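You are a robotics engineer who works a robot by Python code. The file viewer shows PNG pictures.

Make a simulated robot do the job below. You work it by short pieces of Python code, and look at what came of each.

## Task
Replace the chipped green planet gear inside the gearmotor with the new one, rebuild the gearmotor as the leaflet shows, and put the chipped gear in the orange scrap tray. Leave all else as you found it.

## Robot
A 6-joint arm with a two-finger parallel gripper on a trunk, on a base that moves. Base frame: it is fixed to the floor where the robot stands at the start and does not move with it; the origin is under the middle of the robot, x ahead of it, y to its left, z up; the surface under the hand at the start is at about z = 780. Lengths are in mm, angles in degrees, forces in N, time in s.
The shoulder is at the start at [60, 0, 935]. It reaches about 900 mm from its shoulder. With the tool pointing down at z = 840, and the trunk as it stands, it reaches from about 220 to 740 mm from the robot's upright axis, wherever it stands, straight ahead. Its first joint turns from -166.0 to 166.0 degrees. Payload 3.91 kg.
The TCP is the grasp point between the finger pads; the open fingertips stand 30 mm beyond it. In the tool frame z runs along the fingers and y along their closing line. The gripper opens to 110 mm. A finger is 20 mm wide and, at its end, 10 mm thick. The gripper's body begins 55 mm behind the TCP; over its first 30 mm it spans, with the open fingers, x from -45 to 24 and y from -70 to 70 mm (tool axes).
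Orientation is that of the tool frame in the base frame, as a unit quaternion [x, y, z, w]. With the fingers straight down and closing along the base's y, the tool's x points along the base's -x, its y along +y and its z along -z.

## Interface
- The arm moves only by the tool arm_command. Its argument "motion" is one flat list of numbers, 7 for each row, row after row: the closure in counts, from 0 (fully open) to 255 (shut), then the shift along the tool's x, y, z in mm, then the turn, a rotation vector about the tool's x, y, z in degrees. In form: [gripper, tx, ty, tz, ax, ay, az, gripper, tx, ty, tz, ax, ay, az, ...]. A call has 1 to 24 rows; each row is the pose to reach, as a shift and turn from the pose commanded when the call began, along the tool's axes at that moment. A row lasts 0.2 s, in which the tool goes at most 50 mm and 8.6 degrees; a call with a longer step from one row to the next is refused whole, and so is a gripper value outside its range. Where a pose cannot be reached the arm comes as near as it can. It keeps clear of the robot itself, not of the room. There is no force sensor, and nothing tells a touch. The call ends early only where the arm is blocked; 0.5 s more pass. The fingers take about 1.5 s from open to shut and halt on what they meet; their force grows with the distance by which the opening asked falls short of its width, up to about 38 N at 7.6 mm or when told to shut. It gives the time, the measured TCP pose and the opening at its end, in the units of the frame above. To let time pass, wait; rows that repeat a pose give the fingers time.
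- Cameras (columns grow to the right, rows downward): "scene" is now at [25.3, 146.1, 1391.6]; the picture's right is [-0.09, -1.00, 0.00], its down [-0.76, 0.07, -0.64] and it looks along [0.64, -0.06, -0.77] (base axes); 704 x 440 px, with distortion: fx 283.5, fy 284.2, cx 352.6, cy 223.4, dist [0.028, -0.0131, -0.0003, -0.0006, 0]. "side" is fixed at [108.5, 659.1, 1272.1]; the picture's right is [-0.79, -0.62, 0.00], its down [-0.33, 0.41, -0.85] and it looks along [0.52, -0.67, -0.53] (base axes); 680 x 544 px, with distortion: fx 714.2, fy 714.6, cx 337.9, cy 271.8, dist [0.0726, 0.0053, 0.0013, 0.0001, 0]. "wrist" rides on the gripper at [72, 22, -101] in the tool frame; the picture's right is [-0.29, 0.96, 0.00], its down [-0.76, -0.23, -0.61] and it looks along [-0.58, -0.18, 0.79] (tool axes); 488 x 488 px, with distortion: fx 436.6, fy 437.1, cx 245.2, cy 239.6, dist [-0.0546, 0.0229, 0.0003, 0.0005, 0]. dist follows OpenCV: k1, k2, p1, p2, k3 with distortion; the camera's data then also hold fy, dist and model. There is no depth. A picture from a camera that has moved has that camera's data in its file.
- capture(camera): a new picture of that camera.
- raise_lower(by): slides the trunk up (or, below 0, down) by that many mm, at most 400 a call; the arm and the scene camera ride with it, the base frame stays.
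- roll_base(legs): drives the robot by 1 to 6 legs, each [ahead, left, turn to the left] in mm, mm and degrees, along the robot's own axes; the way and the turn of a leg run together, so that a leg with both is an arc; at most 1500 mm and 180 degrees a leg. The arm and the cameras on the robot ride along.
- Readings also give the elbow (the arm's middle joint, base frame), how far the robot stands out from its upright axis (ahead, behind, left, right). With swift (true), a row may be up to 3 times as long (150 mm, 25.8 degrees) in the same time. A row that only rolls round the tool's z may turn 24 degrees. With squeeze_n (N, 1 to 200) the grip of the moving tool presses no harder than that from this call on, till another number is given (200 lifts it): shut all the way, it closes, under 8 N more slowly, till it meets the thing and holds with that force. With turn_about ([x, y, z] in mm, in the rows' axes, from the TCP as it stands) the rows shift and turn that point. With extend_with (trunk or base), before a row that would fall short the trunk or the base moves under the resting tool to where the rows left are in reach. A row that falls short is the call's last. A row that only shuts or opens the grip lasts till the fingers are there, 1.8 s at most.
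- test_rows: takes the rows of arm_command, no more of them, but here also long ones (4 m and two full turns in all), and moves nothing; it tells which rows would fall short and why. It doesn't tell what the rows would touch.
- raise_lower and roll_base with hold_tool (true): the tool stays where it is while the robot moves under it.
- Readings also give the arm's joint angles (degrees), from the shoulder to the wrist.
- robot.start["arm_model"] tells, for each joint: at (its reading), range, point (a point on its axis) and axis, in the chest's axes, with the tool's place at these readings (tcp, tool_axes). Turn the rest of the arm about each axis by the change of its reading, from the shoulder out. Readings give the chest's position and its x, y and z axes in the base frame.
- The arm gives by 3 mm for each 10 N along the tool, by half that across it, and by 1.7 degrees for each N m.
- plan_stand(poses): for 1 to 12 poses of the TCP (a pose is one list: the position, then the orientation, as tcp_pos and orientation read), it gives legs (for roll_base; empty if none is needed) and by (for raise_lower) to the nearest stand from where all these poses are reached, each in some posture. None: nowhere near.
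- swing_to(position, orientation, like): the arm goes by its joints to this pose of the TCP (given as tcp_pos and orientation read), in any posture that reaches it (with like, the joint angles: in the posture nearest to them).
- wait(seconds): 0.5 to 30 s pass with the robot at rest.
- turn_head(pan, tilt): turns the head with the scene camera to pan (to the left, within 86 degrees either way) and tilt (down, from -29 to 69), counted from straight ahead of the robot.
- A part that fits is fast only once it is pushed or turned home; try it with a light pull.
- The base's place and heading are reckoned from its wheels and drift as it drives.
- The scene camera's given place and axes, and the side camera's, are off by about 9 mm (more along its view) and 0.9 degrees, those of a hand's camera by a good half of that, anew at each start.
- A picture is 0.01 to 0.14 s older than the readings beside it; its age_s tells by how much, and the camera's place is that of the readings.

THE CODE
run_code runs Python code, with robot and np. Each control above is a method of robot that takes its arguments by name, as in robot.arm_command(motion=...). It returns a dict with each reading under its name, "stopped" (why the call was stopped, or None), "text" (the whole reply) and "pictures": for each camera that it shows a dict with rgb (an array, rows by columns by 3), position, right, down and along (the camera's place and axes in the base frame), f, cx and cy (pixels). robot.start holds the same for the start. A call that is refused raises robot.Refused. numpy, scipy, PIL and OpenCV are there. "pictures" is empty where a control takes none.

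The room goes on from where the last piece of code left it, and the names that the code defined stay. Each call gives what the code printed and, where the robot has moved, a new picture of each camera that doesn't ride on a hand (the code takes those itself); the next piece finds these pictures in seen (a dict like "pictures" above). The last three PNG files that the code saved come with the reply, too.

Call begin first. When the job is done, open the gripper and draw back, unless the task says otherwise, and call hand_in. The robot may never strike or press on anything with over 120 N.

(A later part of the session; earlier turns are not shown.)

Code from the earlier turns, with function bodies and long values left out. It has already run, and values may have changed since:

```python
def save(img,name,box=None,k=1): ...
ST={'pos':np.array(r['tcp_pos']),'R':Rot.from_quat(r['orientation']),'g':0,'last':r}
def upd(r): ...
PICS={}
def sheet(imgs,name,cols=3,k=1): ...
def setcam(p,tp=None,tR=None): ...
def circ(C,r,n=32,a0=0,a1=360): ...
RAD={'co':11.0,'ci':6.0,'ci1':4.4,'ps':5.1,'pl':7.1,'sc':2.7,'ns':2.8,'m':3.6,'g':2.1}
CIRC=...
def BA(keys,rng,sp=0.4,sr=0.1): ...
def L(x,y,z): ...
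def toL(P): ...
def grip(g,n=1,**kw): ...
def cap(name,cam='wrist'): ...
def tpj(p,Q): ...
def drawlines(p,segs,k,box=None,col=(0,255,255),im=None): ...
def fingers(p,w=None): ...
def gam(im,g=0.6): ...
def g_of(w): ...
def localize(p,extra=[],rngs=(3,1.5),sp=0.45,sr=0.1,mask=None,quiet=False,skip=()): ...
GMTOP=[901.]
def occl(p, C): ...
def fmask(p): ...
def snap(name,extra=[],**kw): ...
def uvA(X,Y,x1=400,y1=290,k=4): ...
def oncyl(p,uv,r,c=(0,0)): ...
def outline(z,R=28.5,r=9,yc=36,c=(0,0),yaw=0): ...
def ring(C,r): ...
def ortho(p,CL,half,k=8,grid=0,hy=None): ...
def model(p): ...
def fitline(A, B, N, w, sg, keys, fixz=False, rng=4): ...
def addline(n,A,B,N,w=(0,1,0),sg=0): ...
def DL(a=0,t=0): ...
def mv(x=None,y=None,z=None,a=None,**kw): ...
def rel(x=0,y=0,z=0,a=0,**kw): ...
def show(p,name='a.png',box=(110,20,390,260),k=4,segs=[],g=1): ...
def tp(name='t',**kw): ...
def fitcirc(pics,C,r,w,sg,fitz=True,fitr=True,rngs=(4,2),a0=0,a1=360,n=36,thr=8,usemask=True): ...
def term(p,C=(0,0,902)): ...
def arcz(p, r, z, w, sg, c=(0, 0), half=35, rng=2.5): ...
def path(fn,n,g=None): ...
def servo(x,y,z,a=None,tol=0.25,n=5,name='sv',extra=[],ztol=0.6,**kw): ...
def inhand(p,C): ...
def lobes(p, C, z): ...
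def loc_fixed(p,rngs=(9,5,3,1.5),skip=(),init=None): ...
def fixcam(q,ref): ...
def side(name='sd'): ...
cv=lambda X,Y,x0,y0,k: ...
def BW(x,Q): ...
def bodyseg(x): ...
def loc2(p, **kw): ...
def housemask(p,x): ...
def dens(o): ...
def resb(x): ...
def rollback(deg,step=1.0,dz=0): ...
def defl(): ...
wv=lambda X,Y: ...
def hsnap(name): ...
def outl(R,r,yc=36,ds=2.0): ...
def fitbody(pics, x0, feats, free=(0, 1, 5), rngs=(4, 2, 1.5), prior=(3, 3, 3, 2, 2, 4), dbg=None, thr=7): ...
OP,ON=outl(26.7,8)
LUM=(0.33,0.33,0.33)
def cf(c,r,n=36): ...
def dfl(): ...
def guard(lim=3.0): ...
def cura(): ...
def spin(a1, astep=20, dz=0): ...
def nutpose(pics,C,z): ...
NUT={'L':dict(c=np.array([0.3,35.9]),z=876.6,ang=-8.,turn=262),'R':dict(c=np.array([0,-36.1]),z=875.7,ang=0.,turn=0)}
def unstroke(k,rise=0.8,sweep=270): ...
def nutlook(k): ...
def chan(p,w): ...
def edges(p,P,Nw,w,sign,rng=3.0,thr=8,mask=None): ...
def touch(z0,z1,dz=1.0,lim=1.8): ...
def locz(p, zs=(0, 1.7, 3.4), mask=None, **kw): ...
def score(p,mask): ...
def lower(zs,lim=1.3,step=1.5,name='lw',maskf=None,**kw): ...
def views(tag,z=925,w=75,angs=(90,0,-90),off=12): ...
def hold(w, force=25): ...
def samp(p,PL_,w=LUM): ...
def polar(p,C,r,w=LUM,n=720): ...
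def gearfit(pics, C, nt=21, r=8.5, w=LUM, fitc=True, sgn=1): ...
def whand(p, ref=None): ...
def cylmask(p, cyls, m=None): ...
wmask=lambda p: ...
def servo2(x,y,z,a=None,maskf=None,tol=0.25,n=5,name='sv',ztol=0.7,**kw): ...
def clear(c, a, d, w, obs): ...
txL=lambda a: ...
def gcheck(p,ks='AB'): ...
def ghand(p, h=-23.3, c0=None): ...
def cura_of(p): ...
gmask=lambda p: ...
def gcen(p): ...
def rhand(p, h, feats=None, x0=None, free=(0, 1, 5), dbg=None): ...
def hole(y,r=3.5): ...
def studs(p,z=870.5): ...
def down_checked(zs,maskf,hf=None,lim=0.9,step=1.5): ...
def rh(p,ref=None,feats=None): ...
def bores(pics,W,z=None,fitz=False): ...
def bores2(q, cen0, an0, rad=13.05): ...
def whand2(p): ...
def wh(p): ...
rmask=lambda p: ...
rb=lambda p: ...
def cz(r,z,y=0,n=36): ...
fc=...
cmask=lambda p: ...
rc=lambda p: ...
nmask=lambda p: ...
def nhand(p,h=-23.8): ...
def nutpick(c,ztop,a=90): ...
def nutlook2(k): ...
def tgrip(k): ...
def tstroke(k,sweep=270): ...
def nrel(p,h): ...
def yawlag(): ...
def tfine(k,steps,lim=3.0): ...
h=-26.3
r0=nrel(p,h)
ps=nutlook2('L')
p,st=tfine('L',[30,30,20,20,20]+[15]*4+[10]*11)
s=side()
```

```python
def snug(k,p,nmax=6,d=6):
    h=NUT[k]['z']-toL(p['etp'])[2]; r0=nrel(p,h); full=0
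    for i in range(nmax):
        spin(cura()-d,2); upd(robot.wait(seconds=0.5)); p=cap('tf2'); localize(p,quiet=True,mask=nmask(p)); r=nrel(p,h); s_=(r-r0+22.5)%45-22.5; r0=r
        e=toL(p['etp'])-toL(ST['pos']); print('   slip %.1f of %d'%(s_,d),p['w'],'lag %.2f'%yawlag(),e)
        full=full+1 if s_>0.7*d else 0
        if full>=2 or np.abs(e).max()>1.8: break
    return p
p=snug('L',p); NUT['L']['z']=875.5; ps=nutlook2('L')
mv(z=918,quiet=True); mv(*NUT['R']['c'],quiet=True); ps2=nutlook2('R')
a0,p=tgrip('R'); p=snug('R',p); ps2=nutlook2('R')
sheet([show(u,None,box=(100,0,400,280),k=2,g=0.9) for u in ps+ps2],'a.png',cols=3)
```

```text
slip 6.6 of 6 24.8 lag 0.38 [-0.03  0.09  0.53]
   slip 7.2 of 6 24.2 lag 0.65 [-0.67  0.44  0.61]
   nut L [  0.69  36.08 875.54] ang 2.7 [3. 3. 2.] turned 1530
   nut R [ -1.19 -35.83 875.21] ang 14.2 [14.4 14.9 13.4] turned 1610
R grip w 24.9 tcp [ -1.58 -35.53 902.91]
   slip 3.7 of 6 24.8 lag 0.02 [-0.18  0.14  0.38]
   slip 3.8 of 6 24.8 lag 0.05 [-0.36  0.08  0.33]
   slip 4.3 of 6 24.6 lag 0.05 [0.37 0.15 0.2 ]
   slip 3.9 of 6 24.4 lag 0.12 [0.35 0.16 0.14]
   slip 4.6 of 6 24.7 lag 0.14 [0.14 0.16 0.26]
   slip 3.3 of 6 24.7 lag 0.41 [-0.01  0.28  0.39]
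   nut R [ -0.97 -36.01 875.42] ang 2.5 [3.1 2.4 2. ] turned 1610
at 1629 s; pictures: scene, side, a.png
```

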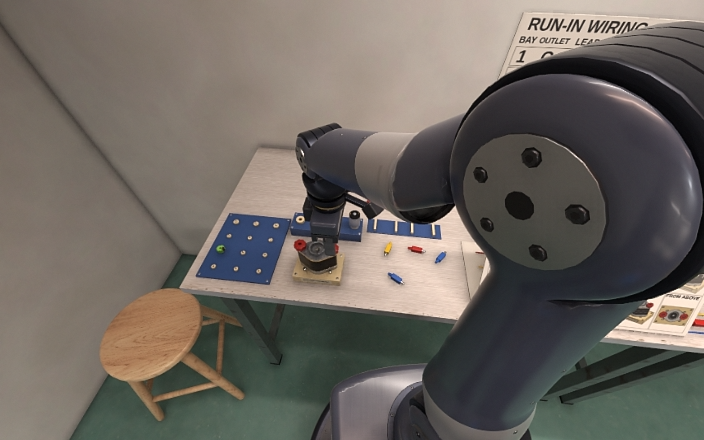

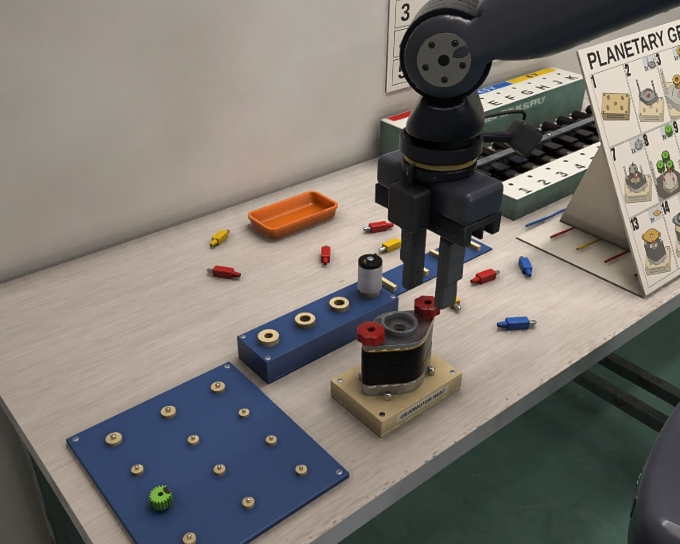

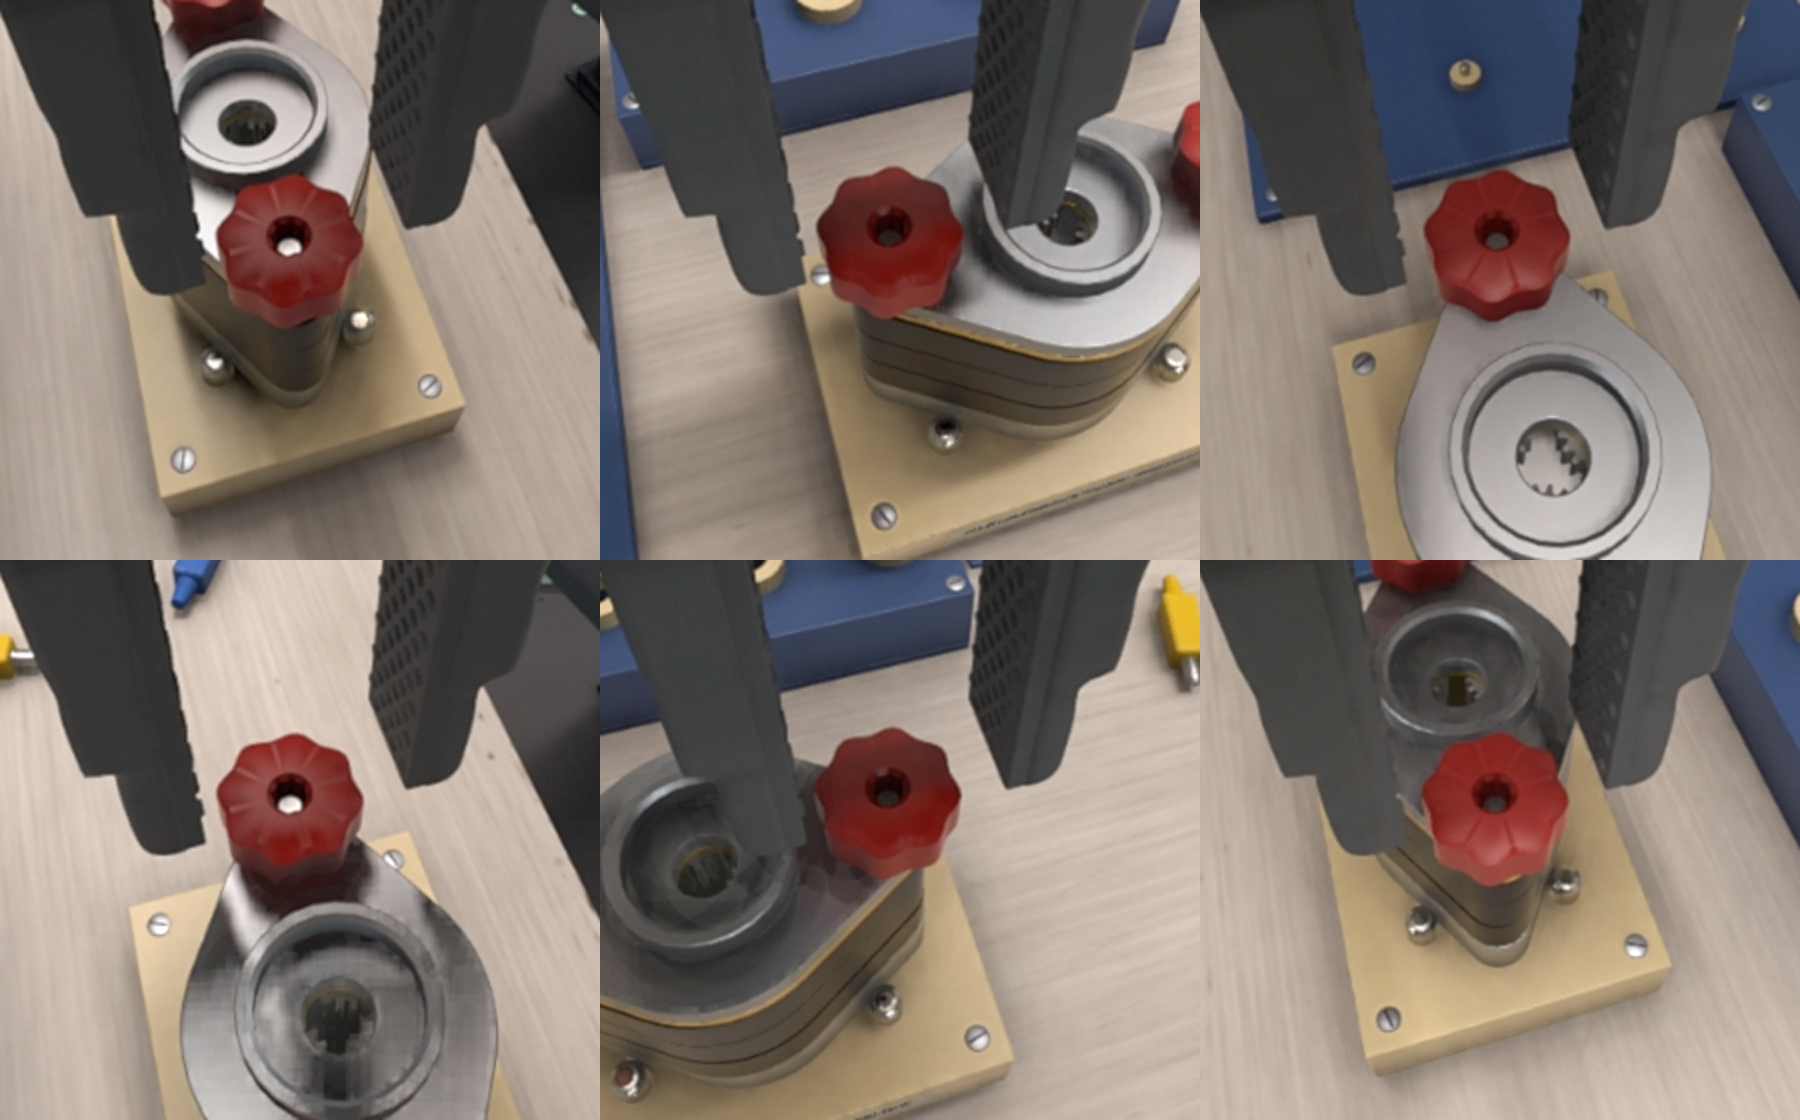

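```python
print([c for c in CIRC if c[0]=='M'],RAD); print(list(PICS)[:110])
mv(z=922,quiet=True); mv(0,0,922,quiet=True)
CV=views('cw',z=922,w=75,angs=(90,0,-90),off=10)
fc2=[(*cz(17.1,6.6),'near',LUM,0),(*cz(6.2,0),'near',LUM,0),(OP[np.abs(OP[:,1])<22],ON[np.abs(OP[:,1])<22],'far',LUM,0)]
CVp=fitbody(CV,[0,0,860.9,0,0,-1.3],fc2,free=(0,1,2,5),dbg='b.png')
print(fitcirc(CV,(CVp[0],CVp[1],867.5),14.3,LUM,0,rngs=(3,1.5)))
sheet([gam(ortho(q,(CVp[0],CVp[1],z),10,25,grid=2),0.7) for z in (860.9,854) for q in CV],'a.png',cols=3)
```

```text
[('M', 'm', (0, 1, 0), 1)] {'co': np.float64(11.01612825566069), 'ci': np.float64(5.858629123039451), 'ci1': np.float64(4.4665824124591875), 'ps': np.float64(5.080417383167564), 'pl': np.float64(7.119784015881217), 'sc': np.float64(2.7988185766177223), 'ns': np.float64(2.7568163535552284), 'm': np.float64(3.5990254757558047), 'g': np.float64(1.9993028705945428)}
['L1', 'Lc', 'La', 'Lb', 'Ld', 'Le', 'Lf', 'S0', 'tmp', 'S1', 'S2', 'S3', 'S4', 'S5', 'S6', 'S7', 'S8', 'S9', 'S10', 'S11', 'S12', 'S13', 'S14', 'S15', 'F0', 'F128', 'F185', 'F210', 'F255', 'A1', 'A2', 'm0', 'm1', 't', 'm2', 'm3', 'm4', 'm5', 'm6', 'm6b', 'm70', 'm71', 'm72', 'm8', 'm9', 'm10', 'm11', 'm12', 'm130', 'm131', 'm132', 'A3', 'm20', 'm21', 'm22', 'm23', 'm24', 'm25', 'sd1', 'm26', 'm27', 'm28', 'm29', 'n0', 'n1', 'n2', 'n3', 'n4', 'n5', 'n6', 'n7_0', 'n7_45', 'n7_90', 'n7_135', 'n7_180', 'n8', 'n9', 'n10', 'n11', 'n12', 'n13', 'k0', 'k0s', 'k0c', 'sd', 'k1', 'k1s', 'k1c', 'k2', 'k3', 'k4_10', 'k4s_10', 'k4_15', 'k4s_15', 'k4_20', 'k4s_20', 'k4_23', 'k4s_23', 'k4_25', 'k4s_25', 'k4_28', 'k4s_28', 'k10', 'k11', 'k12', 'k13', 'k14', 'k15', 'k16', 'k17']
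fit [  0.54  -0.4  860.29   0.     0.    -1.34] n 160 rms 0.73 sd [0.03 0.04 0.07 0.73]
(array([  0.44,  -1.03, 866.93,  14.7 ]), 86, np.float64(1.14))
at 1638 s; pictures: scene, side, b.png, a.png
```

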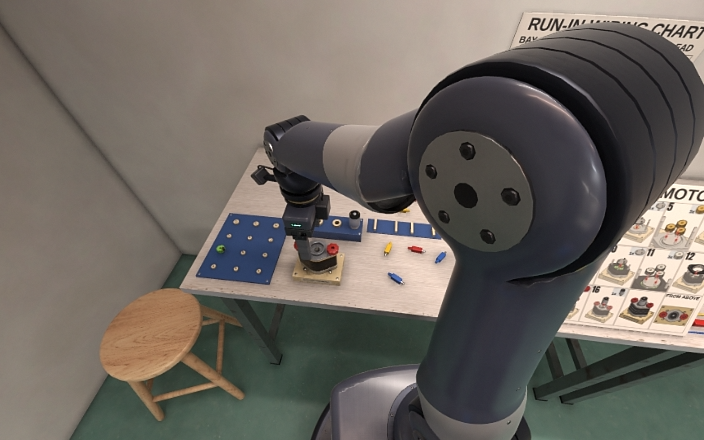

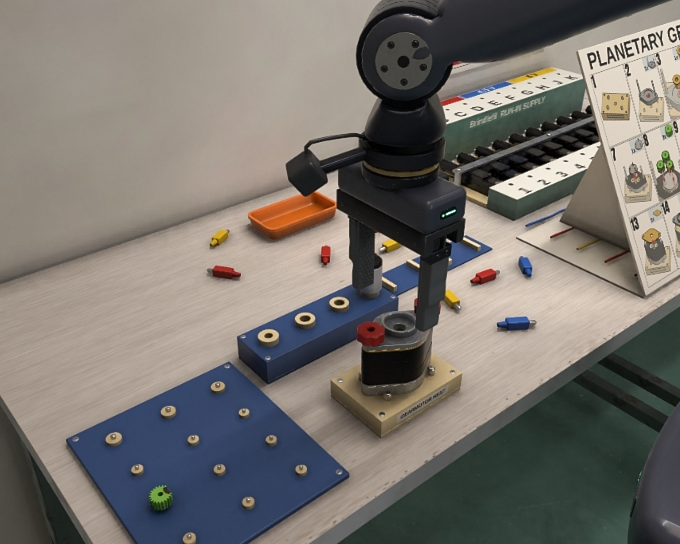

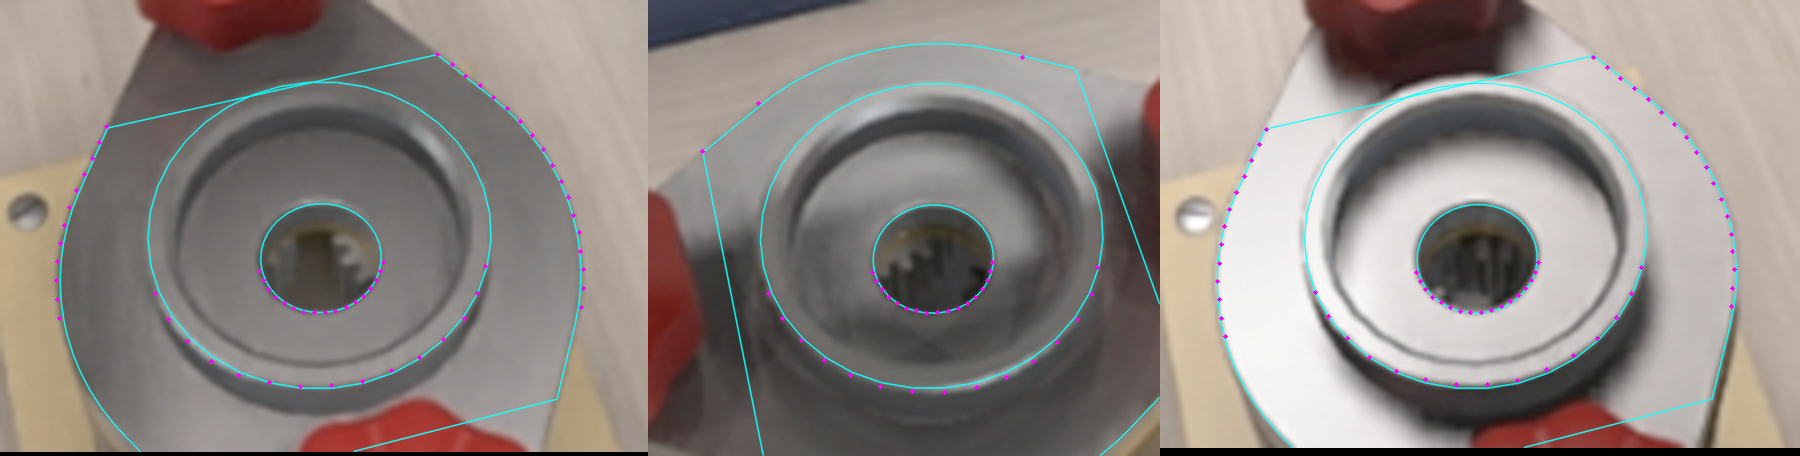

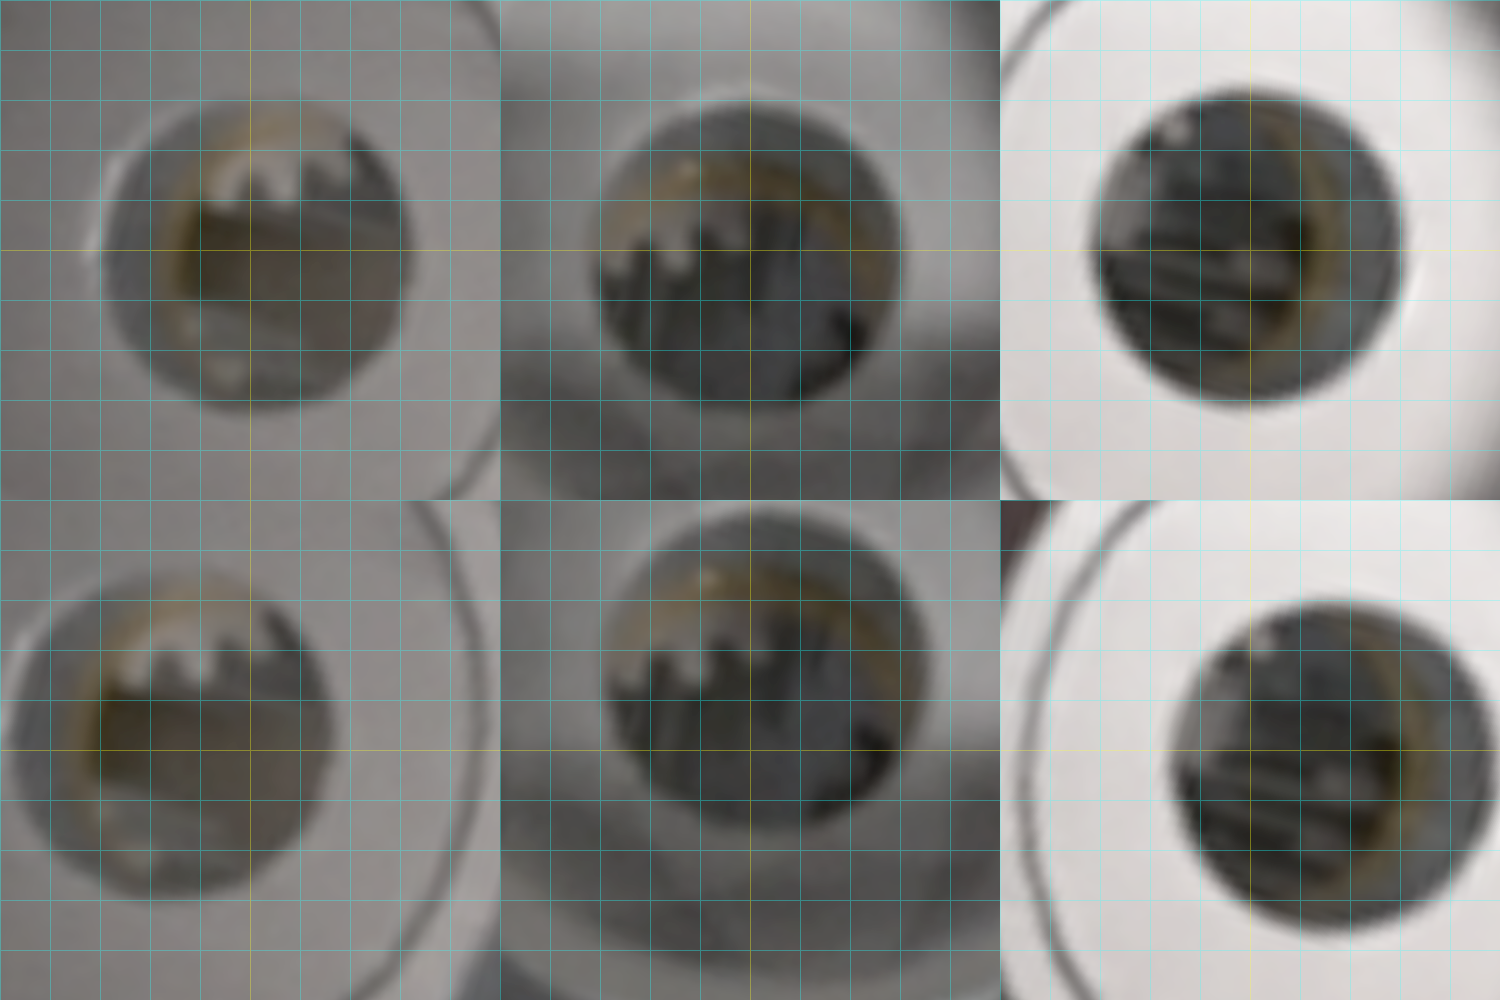

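```python
SOCK=np.array([0.5,-0.35]); GMTOP[0]=876
spin(0); grip(g_of(50)); mv(119.7,-69.9,925,step=25,quiet=True); MV=[]
for a in (-70,0,96):
    u=txL(a); spin(a); mv(119.7-4*u[0],-69.9-4*u[1],912,quiet=True); MV.append(snap('mv_%d'%a))
MC=fitcirc(MV,(119.7,-69.9,855.3),3.6,(0,1,0),1,rngs=(4,2,1.5),fitr=False)[0]; print(MC,[round(float(term(q,(MC[0],MC[1],MC[2]+1.4))),1) for q in MV])
sheet([gam(ortho(q,MC[:3],18,14,grid=4),0.7) for q in MV],'a.png',cols=3)
for n in ('m20','m21','m22','m23','m24','m25','m26','m27','m28','m29'):
    if n in PICS and 'etp' in PICS[n]: print(n,toL(PICS[n]['cpos']),round(cura_of(PICS[n]),1),PICS[n]['w'],toL(PICS[n]['etp']))
```

```text
loc: tcpL [118.45 -66.03 912.4 ] dL [0.12 0.11 0.4 ] drot [-0.16 -0.02 -0.06] sd [0.19 0.15 0.18] rms 0.48 95 K3 K4 N3 n+x n-y r 
loc: tcpL [115.39 -70.21 912.34] dL [-0.31 -0.31  0.34] drot [-0.14  0.08 -0.07] sd [0.16 0.1  0.09] rms 0.52 157 C2 C3 K4 r 
loc: tcpL [120.66 -74.38 911.76] dL [ 0.54 -0.5  -0.24] drot [-0.02  0.11 -0.07] sd [0.15 0.12 0.15] rms 0.46 149 C2 C3 K3 K4 N3 n+x n-y r 
[119.95 -69.71 855.98   3.6 ] [11.7, 12.0, 10.8]
m20 [  0.   0. 903.] 120.0 41.7 [  0.71   0.37 902.56]
m21 [  0.   0. 903.] 120.0 26.7 [  0.1    0.13 903.07]
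m22 [  0.   0. 909.] 72.0 26.7 [  0.62  -0.2  909.04]
m23 [ -0.2   0.1 918. ] 72.0 26.7 [  0.32   0.05 918.06]
m24 [ -0.2   0.1 950. ] 72.0 26.7 [  0.34  -0.36 950.61]
m25 [ -0.2   0.1 950. ] -0.0 26.7 [  0.45   0.23 950.5 ]
m26 [119.59 -70.13 879.62] -0.0 26.7 [119.59 -70.05 879.71]
m27 [119.59 -70.13 857.5 ] -0.0 26.7 [119.87 -69.82 857.73]
m28 [119.59 -70.13 856.5 ] -0.0 26.7 [119.89 -69.8  857.66]
m29 [119.59 -70.13 856.5 ] -0.0 41.8 [120.03 -69.64 856.6 ]
at 1650 s; pictures: scene, side, a.png
```

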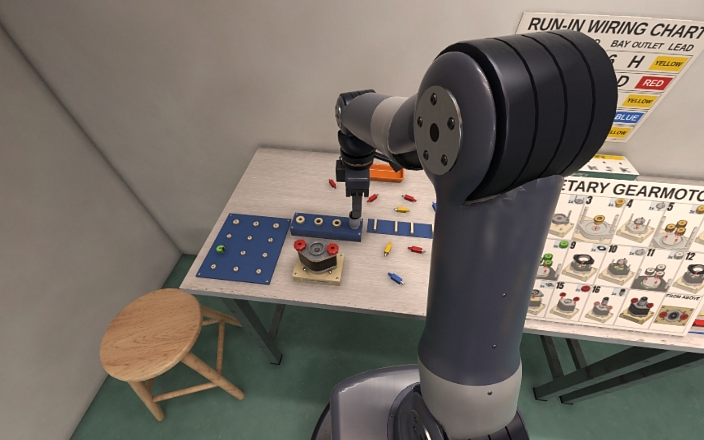

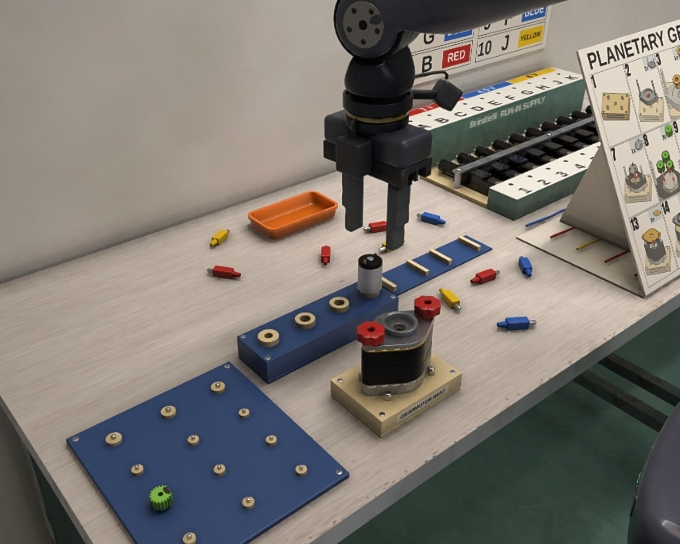

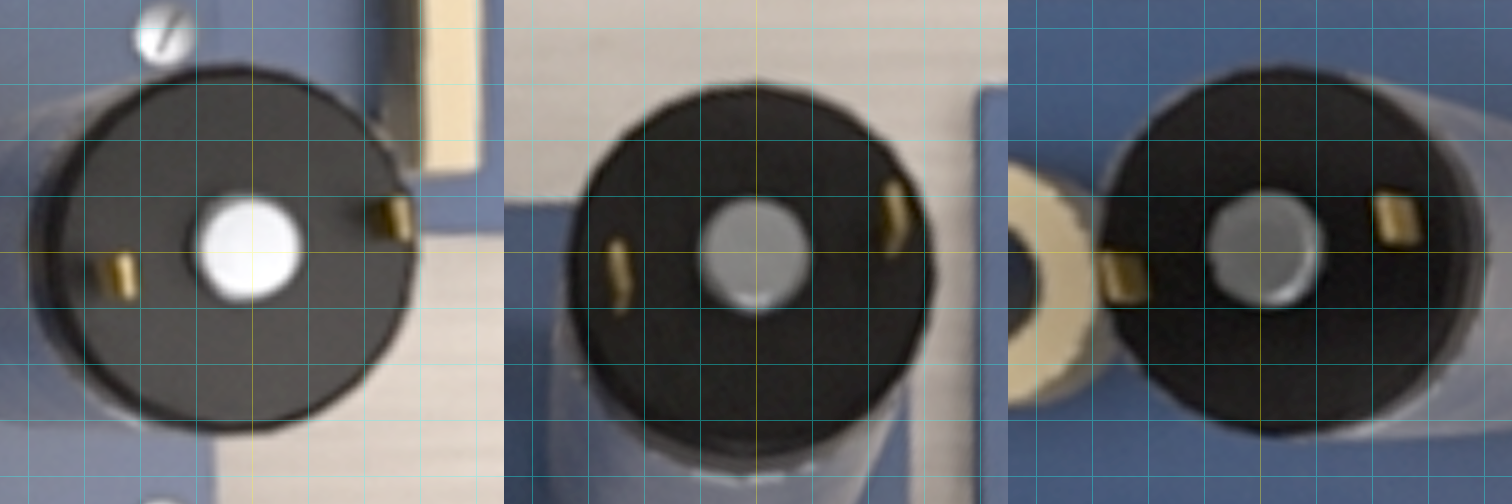

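```python
mmask=lambda p: cylmask(p,[((0,0),15,-44,2)])
def mhand(p,h=-2.4,fitz=False):
    q=dict(p); setcam(q,p['cpos'],p['cR']); c=toL(p['cpos'])
    x,n,sd=fitcirc([q],np.r_[c[:2],c[2]+h],3.6,(0,1,0),1,fitz=False,fitr=False,rngs=(6,3,1.5),usemask=False)
    print('    motor cap in hand',x[:2]-c[:2],n,sd); return x[:2]-c[:2]
spin(101.5); grip(g_of(38)); p=servo2(120.05,-69.7,895,101.5,maskf=mmask,step=6,n=3)
mv(z=857.7,step=5,quiet=True); guard(2.5); upd(robot.wait(seconds=0.5)); p=cap('mo0'); localize(p,mask=mmask(p)); mhand(p)
print(grip(g_of(31),squeeze_n=7),grip(g_of(23),n=3,squeeze_n=7),grip(g_of(18.5),n=3,squeeze_n=38))
upd(robot.wait(seconds=0.5)); p=cap('mo1'); localize(p,mask=mmask(p)); MH=855.3-toL(p['etp'])[2]; print('h',MH); mhand(p,MH); defl()
mv(z=865,step=2,quiet=True); guard(2.5); mv(z=882,step=3,quiet=True); mv(z=950,step=15,quiet=True)
mv(SOCK[0],SOCK[1],950,88.7,step=20,quiet=True); upd(robot.wait(seconds=0.5)); q=cap('mo2'); localize(q,mask=mmask(q)); MO=mhand(q,MH)
sheet([show(u,None,box=(100,0,400,280),k=3,g=0.8) for u in (p,q)],'a.png',cols=2)
s=side(); save(gam(s['rgb'][250:400,330:480],0.7),'b.png',None,6)
```

```text
servo 1 tcpL [120.14 -69.89 894.74] cmd [120.   -69.52 895.23] drot [-0.03  0.03 -0.18]
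loc: tcpL [120.23 -69.71 857.62] dL [ 0.23 -0.19 -0.08] drot [-0.01  0.04 -0.17] sd [0.1  0.1  0.18] rms 0.45 50 K3 K4 N3 n+x r 
    motor cap in hand [0.27 0.09] 19 0.81
31.8 27.4 27.3
loc: tcpL [120.35 -69.65 857.66] dL [ 0.35 -0.13 -0.04] drot [0.05 0.03 0.08] sd [0.1  0.1  0.18] rms 0.44 51 K3 K4 N3 n+x r 
h -2.3639356974874772
    motor cap in hand [-0.16  0.27] 19 0.77
defl L [ 1.1  -0.29  0.4 ] rot [-0.03  0.16  0.07]
loc: tcpL [  0.82  -0.09 950.41] dL [0.32 0.26 0.41] drot [-0.07 -0.07  0.27] sd [0.2  0.2  0.17] rms 0.38 181 C1 C2 C3 K1 n-x n+x 
    motor cap in hand [-0.11  0.19] 26 0.61
at 1665 s; pictures: scene, side, a.png, b.png
```

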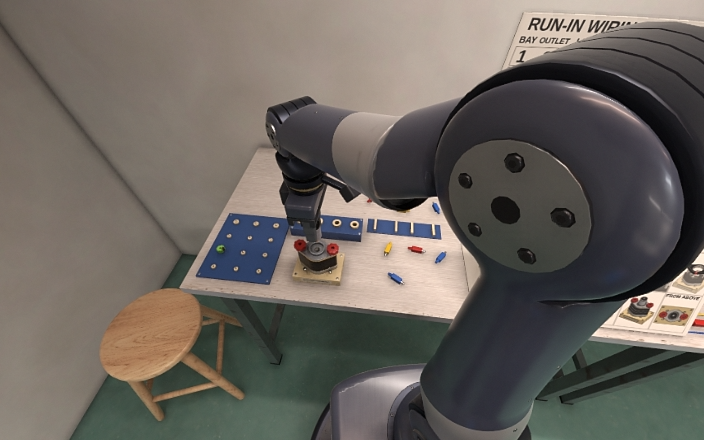

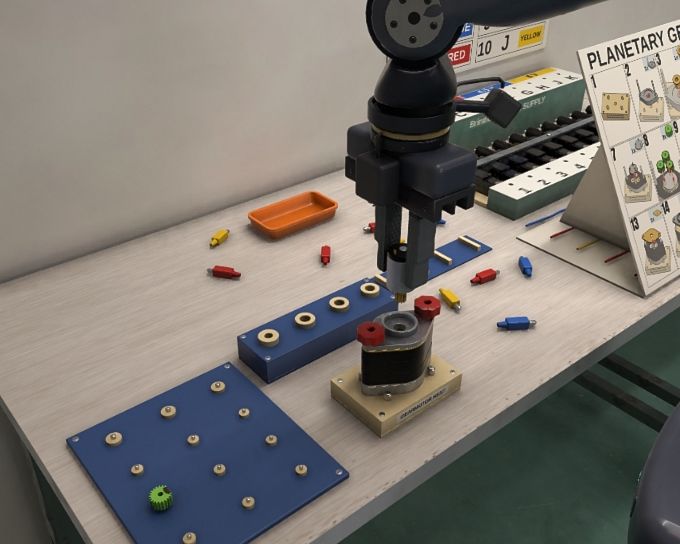

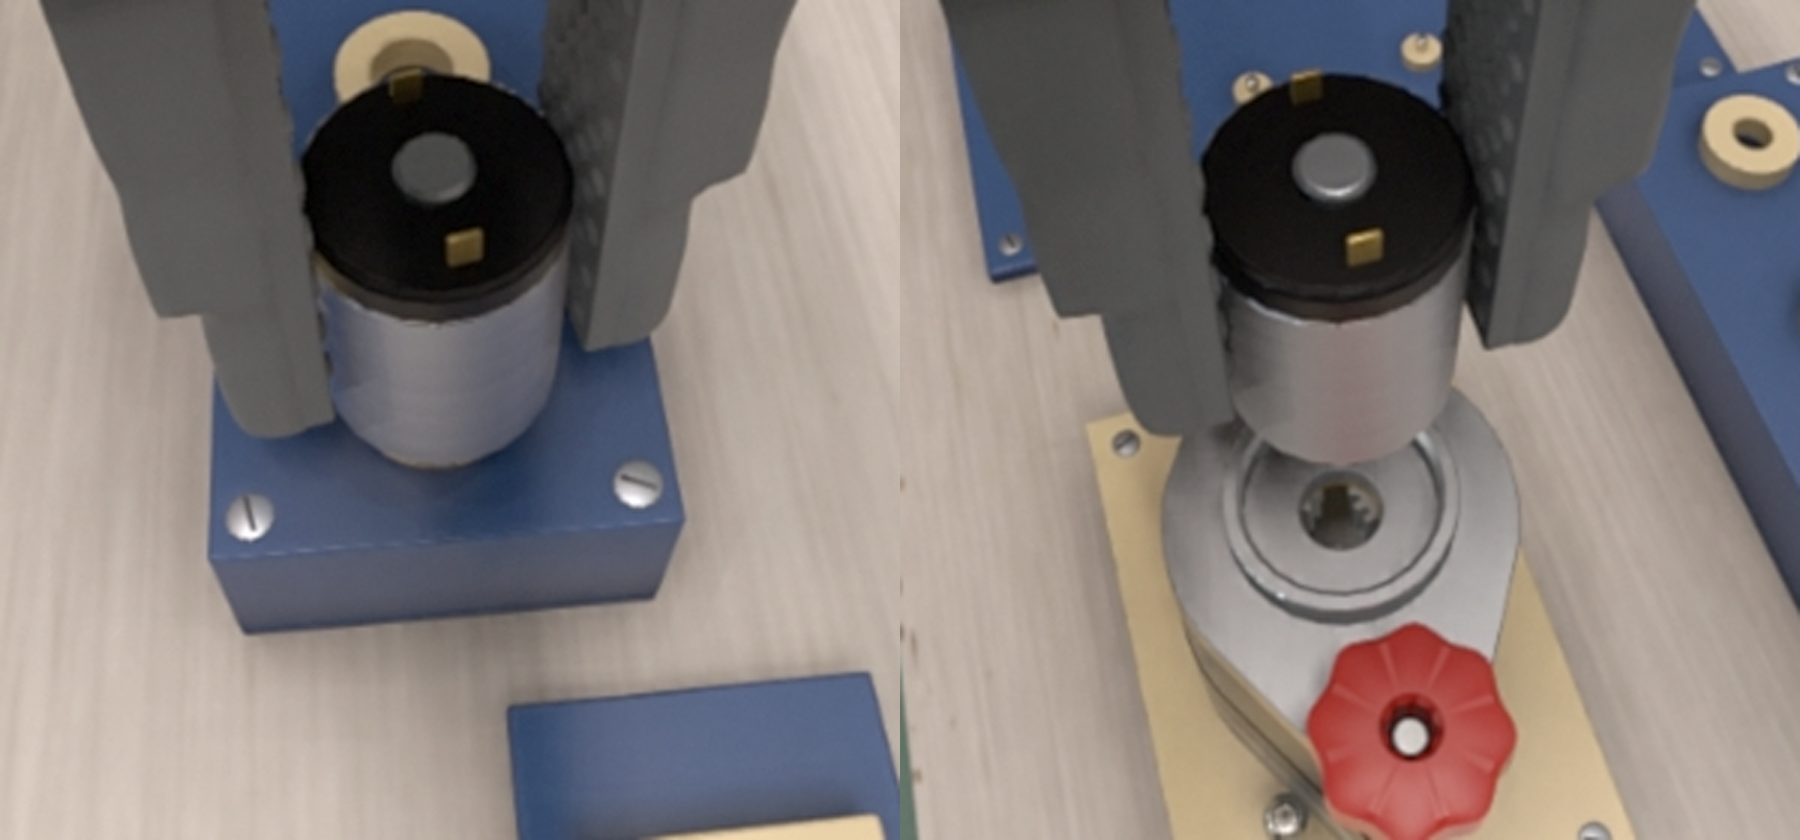

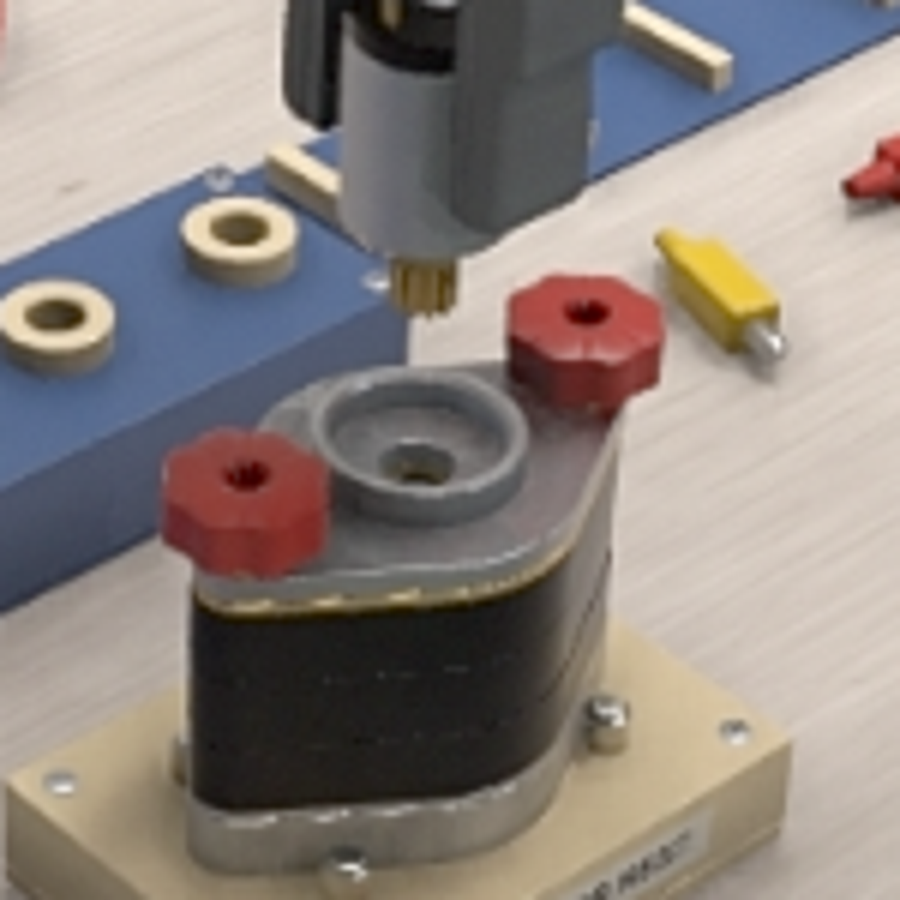

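```python
p=servo2(0.5,-0.4,922,maskf=mmask,step=6,n=4)
def mh(p): return np.hypot(*(mhand(p,MH)-MO))>0.8
p,ok=down_checked([919,917,914.5,912.5,911,909.5,908,906.5,905,904,903],mmask,mh,lim=1.1)
show(p,'a.png',box=(100,0,400,280),k=3,g=0.8)
s=side(); save(gam(s['rgb'][270:400,335:465],0.7),'b.png',None,7)
```

```text
servo 3 tcpL [  0.21  -0.22 922.08] cmd [  0.41  -0.69 921.68] drot [-0.1  -0.06  0.28]
 z 919.0 tcpL [  0.3   -0.9  919.15] dz 0.15 (meas 0.7) w 27.3 sc 167 drot [-0.11 -0.03  0.28]
    motor cap in hand [-0.14  0.18] 27 0.54
 z 917.0 tcpL [  0.83  -1.14 916.95] dz -0.05 (meas 0.4) w 27.3 sc 166 drot [-0.1  -0.04  0.27]
    motor cap in hand [-0.14  0.19] 26 0.59
 z 914.5 tcpL [  0.57  -0.62 914.71] dz 0.21 (meas -0.1) w 27.3 sc 166 drot [-0.1  -0.1   0.28]
    motor cap in hand [-0.1   0.17] 26 0.62
 z 912.5 tcpL [  0.08  -0.88 913.17] dz 0.67 (meas 0.7) w 27.3 sc 163 drot [-0.11 -0.02  0.27]
    motor cap in hand [-0.11  0.18] 27 0.54
 z 911.0 tcpL [  0.4   -1.12 911.4 ] dz 0.40 (meas 0.4) w 27.3 sc 162 drot [-0.11 -0.04  0.27]
    motor cap in hand [-0.13  0.18] 26 0.57
 z 909.5 tcpL [  0.54  -0.4  909.57] dz 0.07 (meas -0.2) w 27.3 sc 162 drot [-0.08 -0.08  0.29]
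    motor cap in hand [-0.16  0.19] 27 0.58
 z 908.0 tcpL [  0.64  -0.66 908.4 ] dz 0.40 (meas 1.8) w 27.3 sc 158 drot [-0.09 -0.09  0.27]
    motor cap in hand [-0.13  0.17] 26 0.53
 z 906.5 tcpL [  0.93  -0.79 906.59] dz 0.09 (meas -0.2) w 27.3 sc 154 drot [-0.07 -0.05  0.26]
    motor cap in hand [-0.12  0.18] 26 0.54
 z 905.0 tcpL [  0.17  -0.18 905.89] dz 0.89 (meas 0.7) w 27.3 sc 143 drot [-0.09 -0.05  0.28]
    motor cap in hand [-0.15  0.18] 26 0.61
 z 904.0 tcpL [  0.74  -0.42 904.76] dz 0.76 (meas 0.1) w 27.3 sc 141 drot [-0.09 -0.07  0.29]
    motor cap in hand [-0.12  0.17] 26 0.55
 z 903.0 tcpL [  0.99  -0.53 903.99] dz 0.99 (meas 1.0) w 27.3 sc 139 drot [-0.12 -0.07  0.26]
    motor cap in hand [-0.11  0.17] 26 0.62
at 1682 s; pictures: scene, side, a.png, b.png
```

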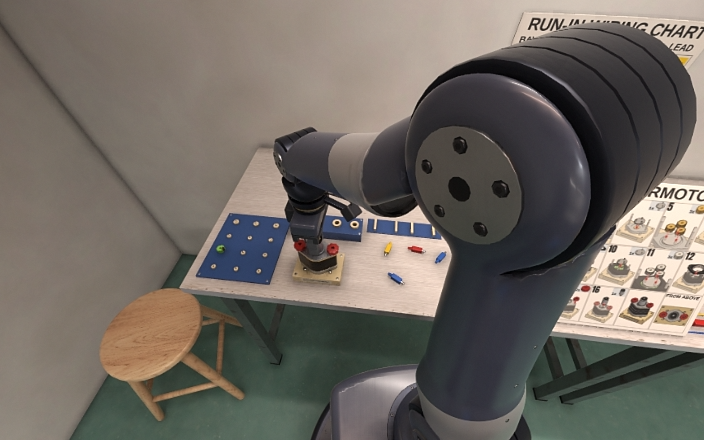

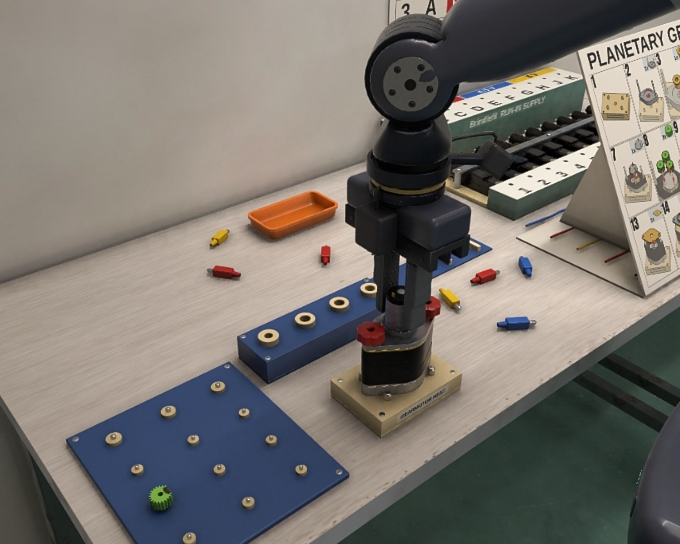

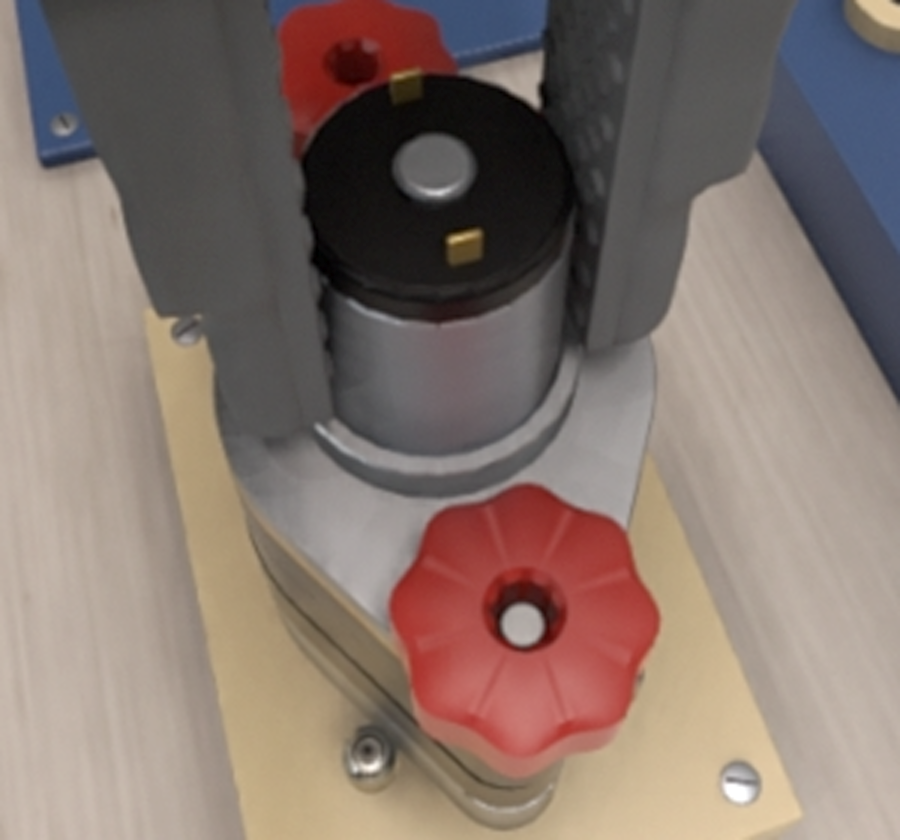

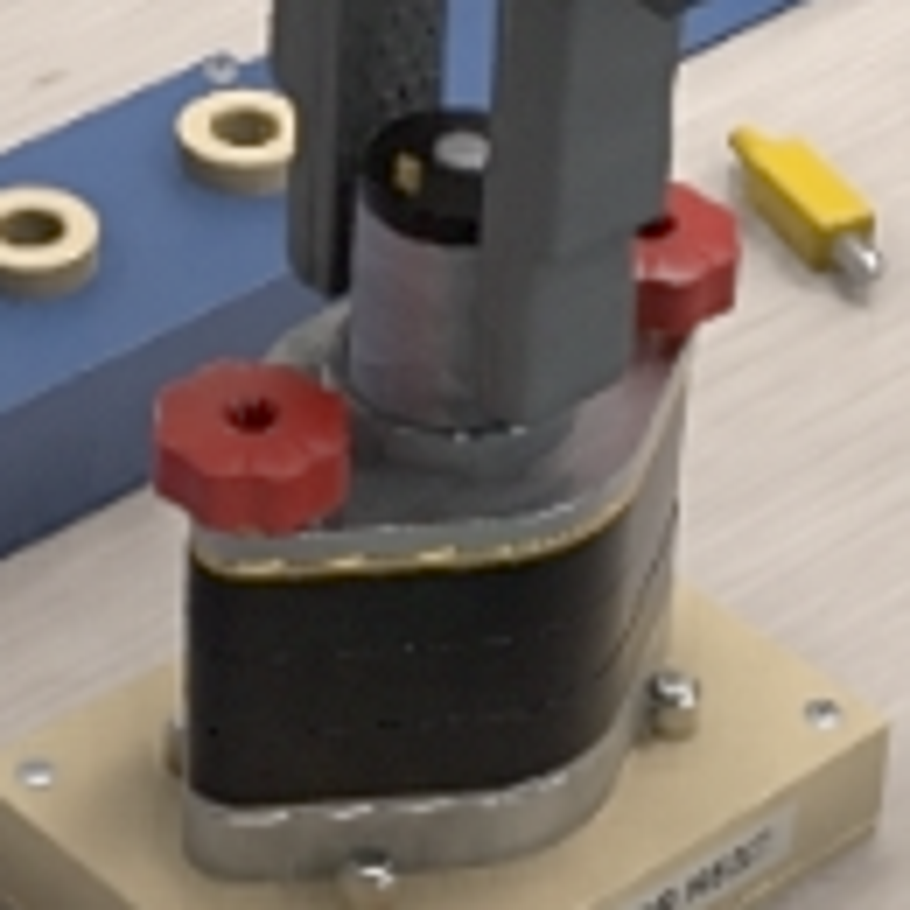

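```python
zs=[]
for z in (902,901,900,899,898,897,896):
    mv(z=z,step=1,quiet=True); upd(robot.wait(seconds=0.5)); p=cap('mp'); locz(p,(max(0,903-z),max(0,903-z)+1),mask=mmask(p)); t=toL(p['etp']); zs.append(t[2])
    print(z,'tcp',t,'force ~%.0f N'%((t[2]-z)/0.3),'meas %.1f'%dfl()[2],'sc',p['score'],p['dx'][3:]); o=mhand(p,MH)
    if np.hypot(*(o-MO))>0.8: break
show(p,'a.png',box=(100,0,400,280),k=3,g=0.8)
```

```text
902 tcp [  0.91  -0.78 903.13] force ~4 N meas 0.8 sc 136 [-0.07 -0.04  0.26]
    motor cap in hand [-0.14  0.18] 24 0.53
901 tcp [  0.74  -0.81 903.22] force ~7 N meas 1.8 sc 136 [-0.07 -0.17  0.26]
    motor cap in hand [-0.17  0.2 ] 26 0.6
900 tcp [  0.9   -0.82 903.08] force ~10 N meas 2.8 sc 135 [-0.04 -0.07  0.25]
    motor cap in hand [-0.14  0.19] 25 0.5
899 tcp [  0.81  -0.8  903.16] force ~14 N meas 3.7 sc 134 [-0.06 -0.18  0.26]
    motor cap in hand [-0.14  0.19] 26 0.6
898 tcp [  0.44  -0.45 902.93] force ~16 N meas 4.5 sc 139 [ 0.07 -0.13  0.26]
    motor cap in hand [-0.17  0.2 ] 25 0.59
897 tcp [  0.54  -0.4  902.91] force ~20 N meas 5.5 sc 138 [ 0.04 -0.07  0.27]
    motor cap in hand [-0.11  0.19] 25 0.62
896 tcp [  0.47  -0.38 902.95] force ~23 N meas 6.5 sc 134 [ 0.04 -0.12  0.27]
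    motor cap in hand [-0.1   0.18] 26 0.55
at 1689 s; pictures: scene, side, a.png
```

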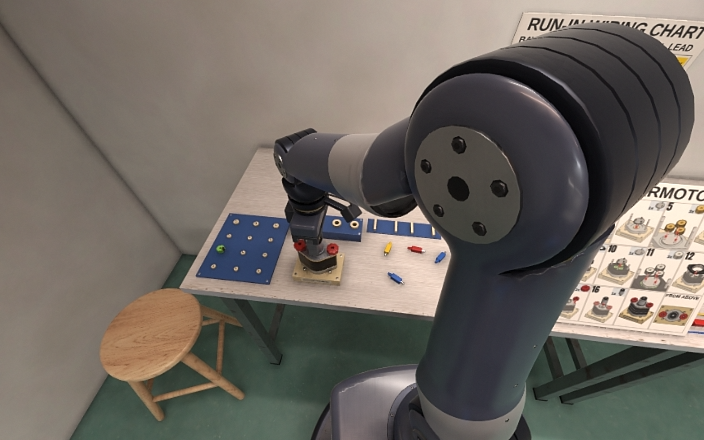

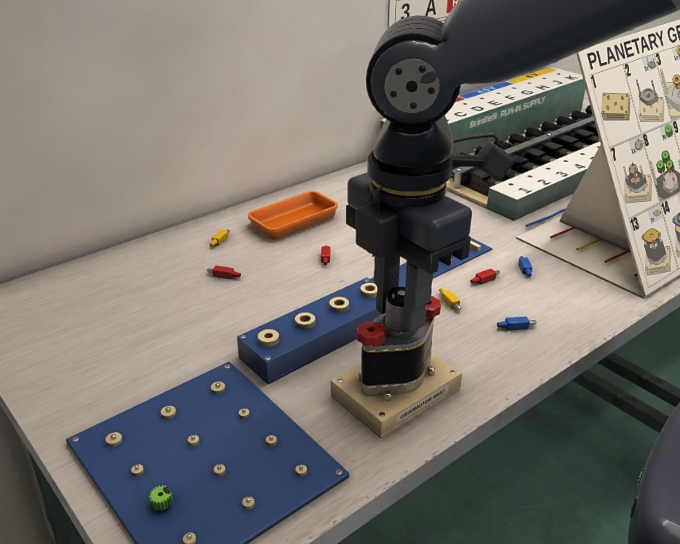

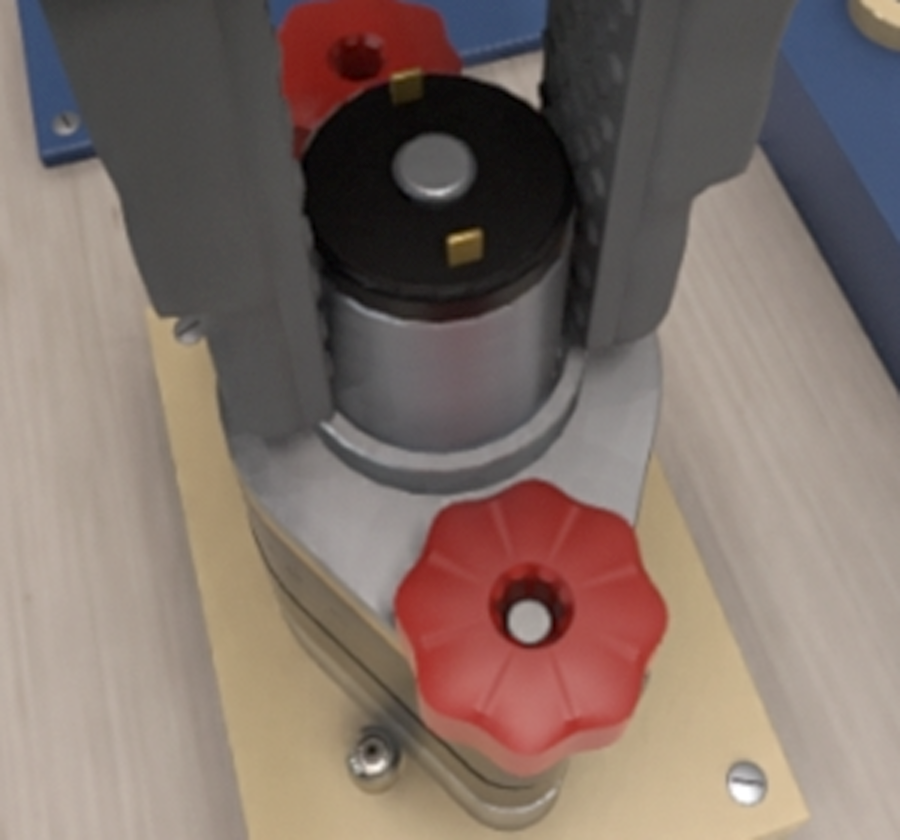

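```python
def nutrel(p):
    q=dict(p); setcam(q,L(0.5,-0.4,903),p['cR']); return fitcirc([q],(-0.9,-36,875.4),3.85,(1,0,0),-1,fitz=False,fitr=False,rngs=(5,2,1.5),usemask=False)[0][:2]
ims=[]
for z in (903,904.5,906.2):
    mv(z=z,step=1,quiet=True); upd(robot.wait(seconds=0.5)); p=cap('mq_%d'%z); locz(p,(0,-1.2,-2.4),mask=mmask(p)); t=toL(p['etp'])
    print(z,'tcp',t,'pull ~%.1f N'%((z-t[2])/0.3),'nut seen at',nutrel(p)); ims.append(show(p,None,box=(150,60,350,280),k=3,g=0.8))
mv(z=902,step=1,quiet=True); upd(robot.wait(seconds=0.5)); p=cap('mq'); locz(p,(0,1),mask=mmask(p)); print('back',toL(p['etp']),nutrel(p))
sheet(ims,'a.png',cols=3)
```

```text
903 tcp [  0.54  -0.4  902.85] pull ~0.5 N nut seen at [ -1.18 -36.  ]
904.5 tcp [  0.71  -0.62 903.53] pull ~3.2 N nut seen at [ -1.17 -35.98]
906.2 tcp [  0.85  -0.83 904.89] pull ~4.4 N nut seen at [ -1.18 -35.98]
back [  0.62  -0.67 903.06] [ -1.15 -36.01]
at 1695 s; pictures: scene, side, a.png
```

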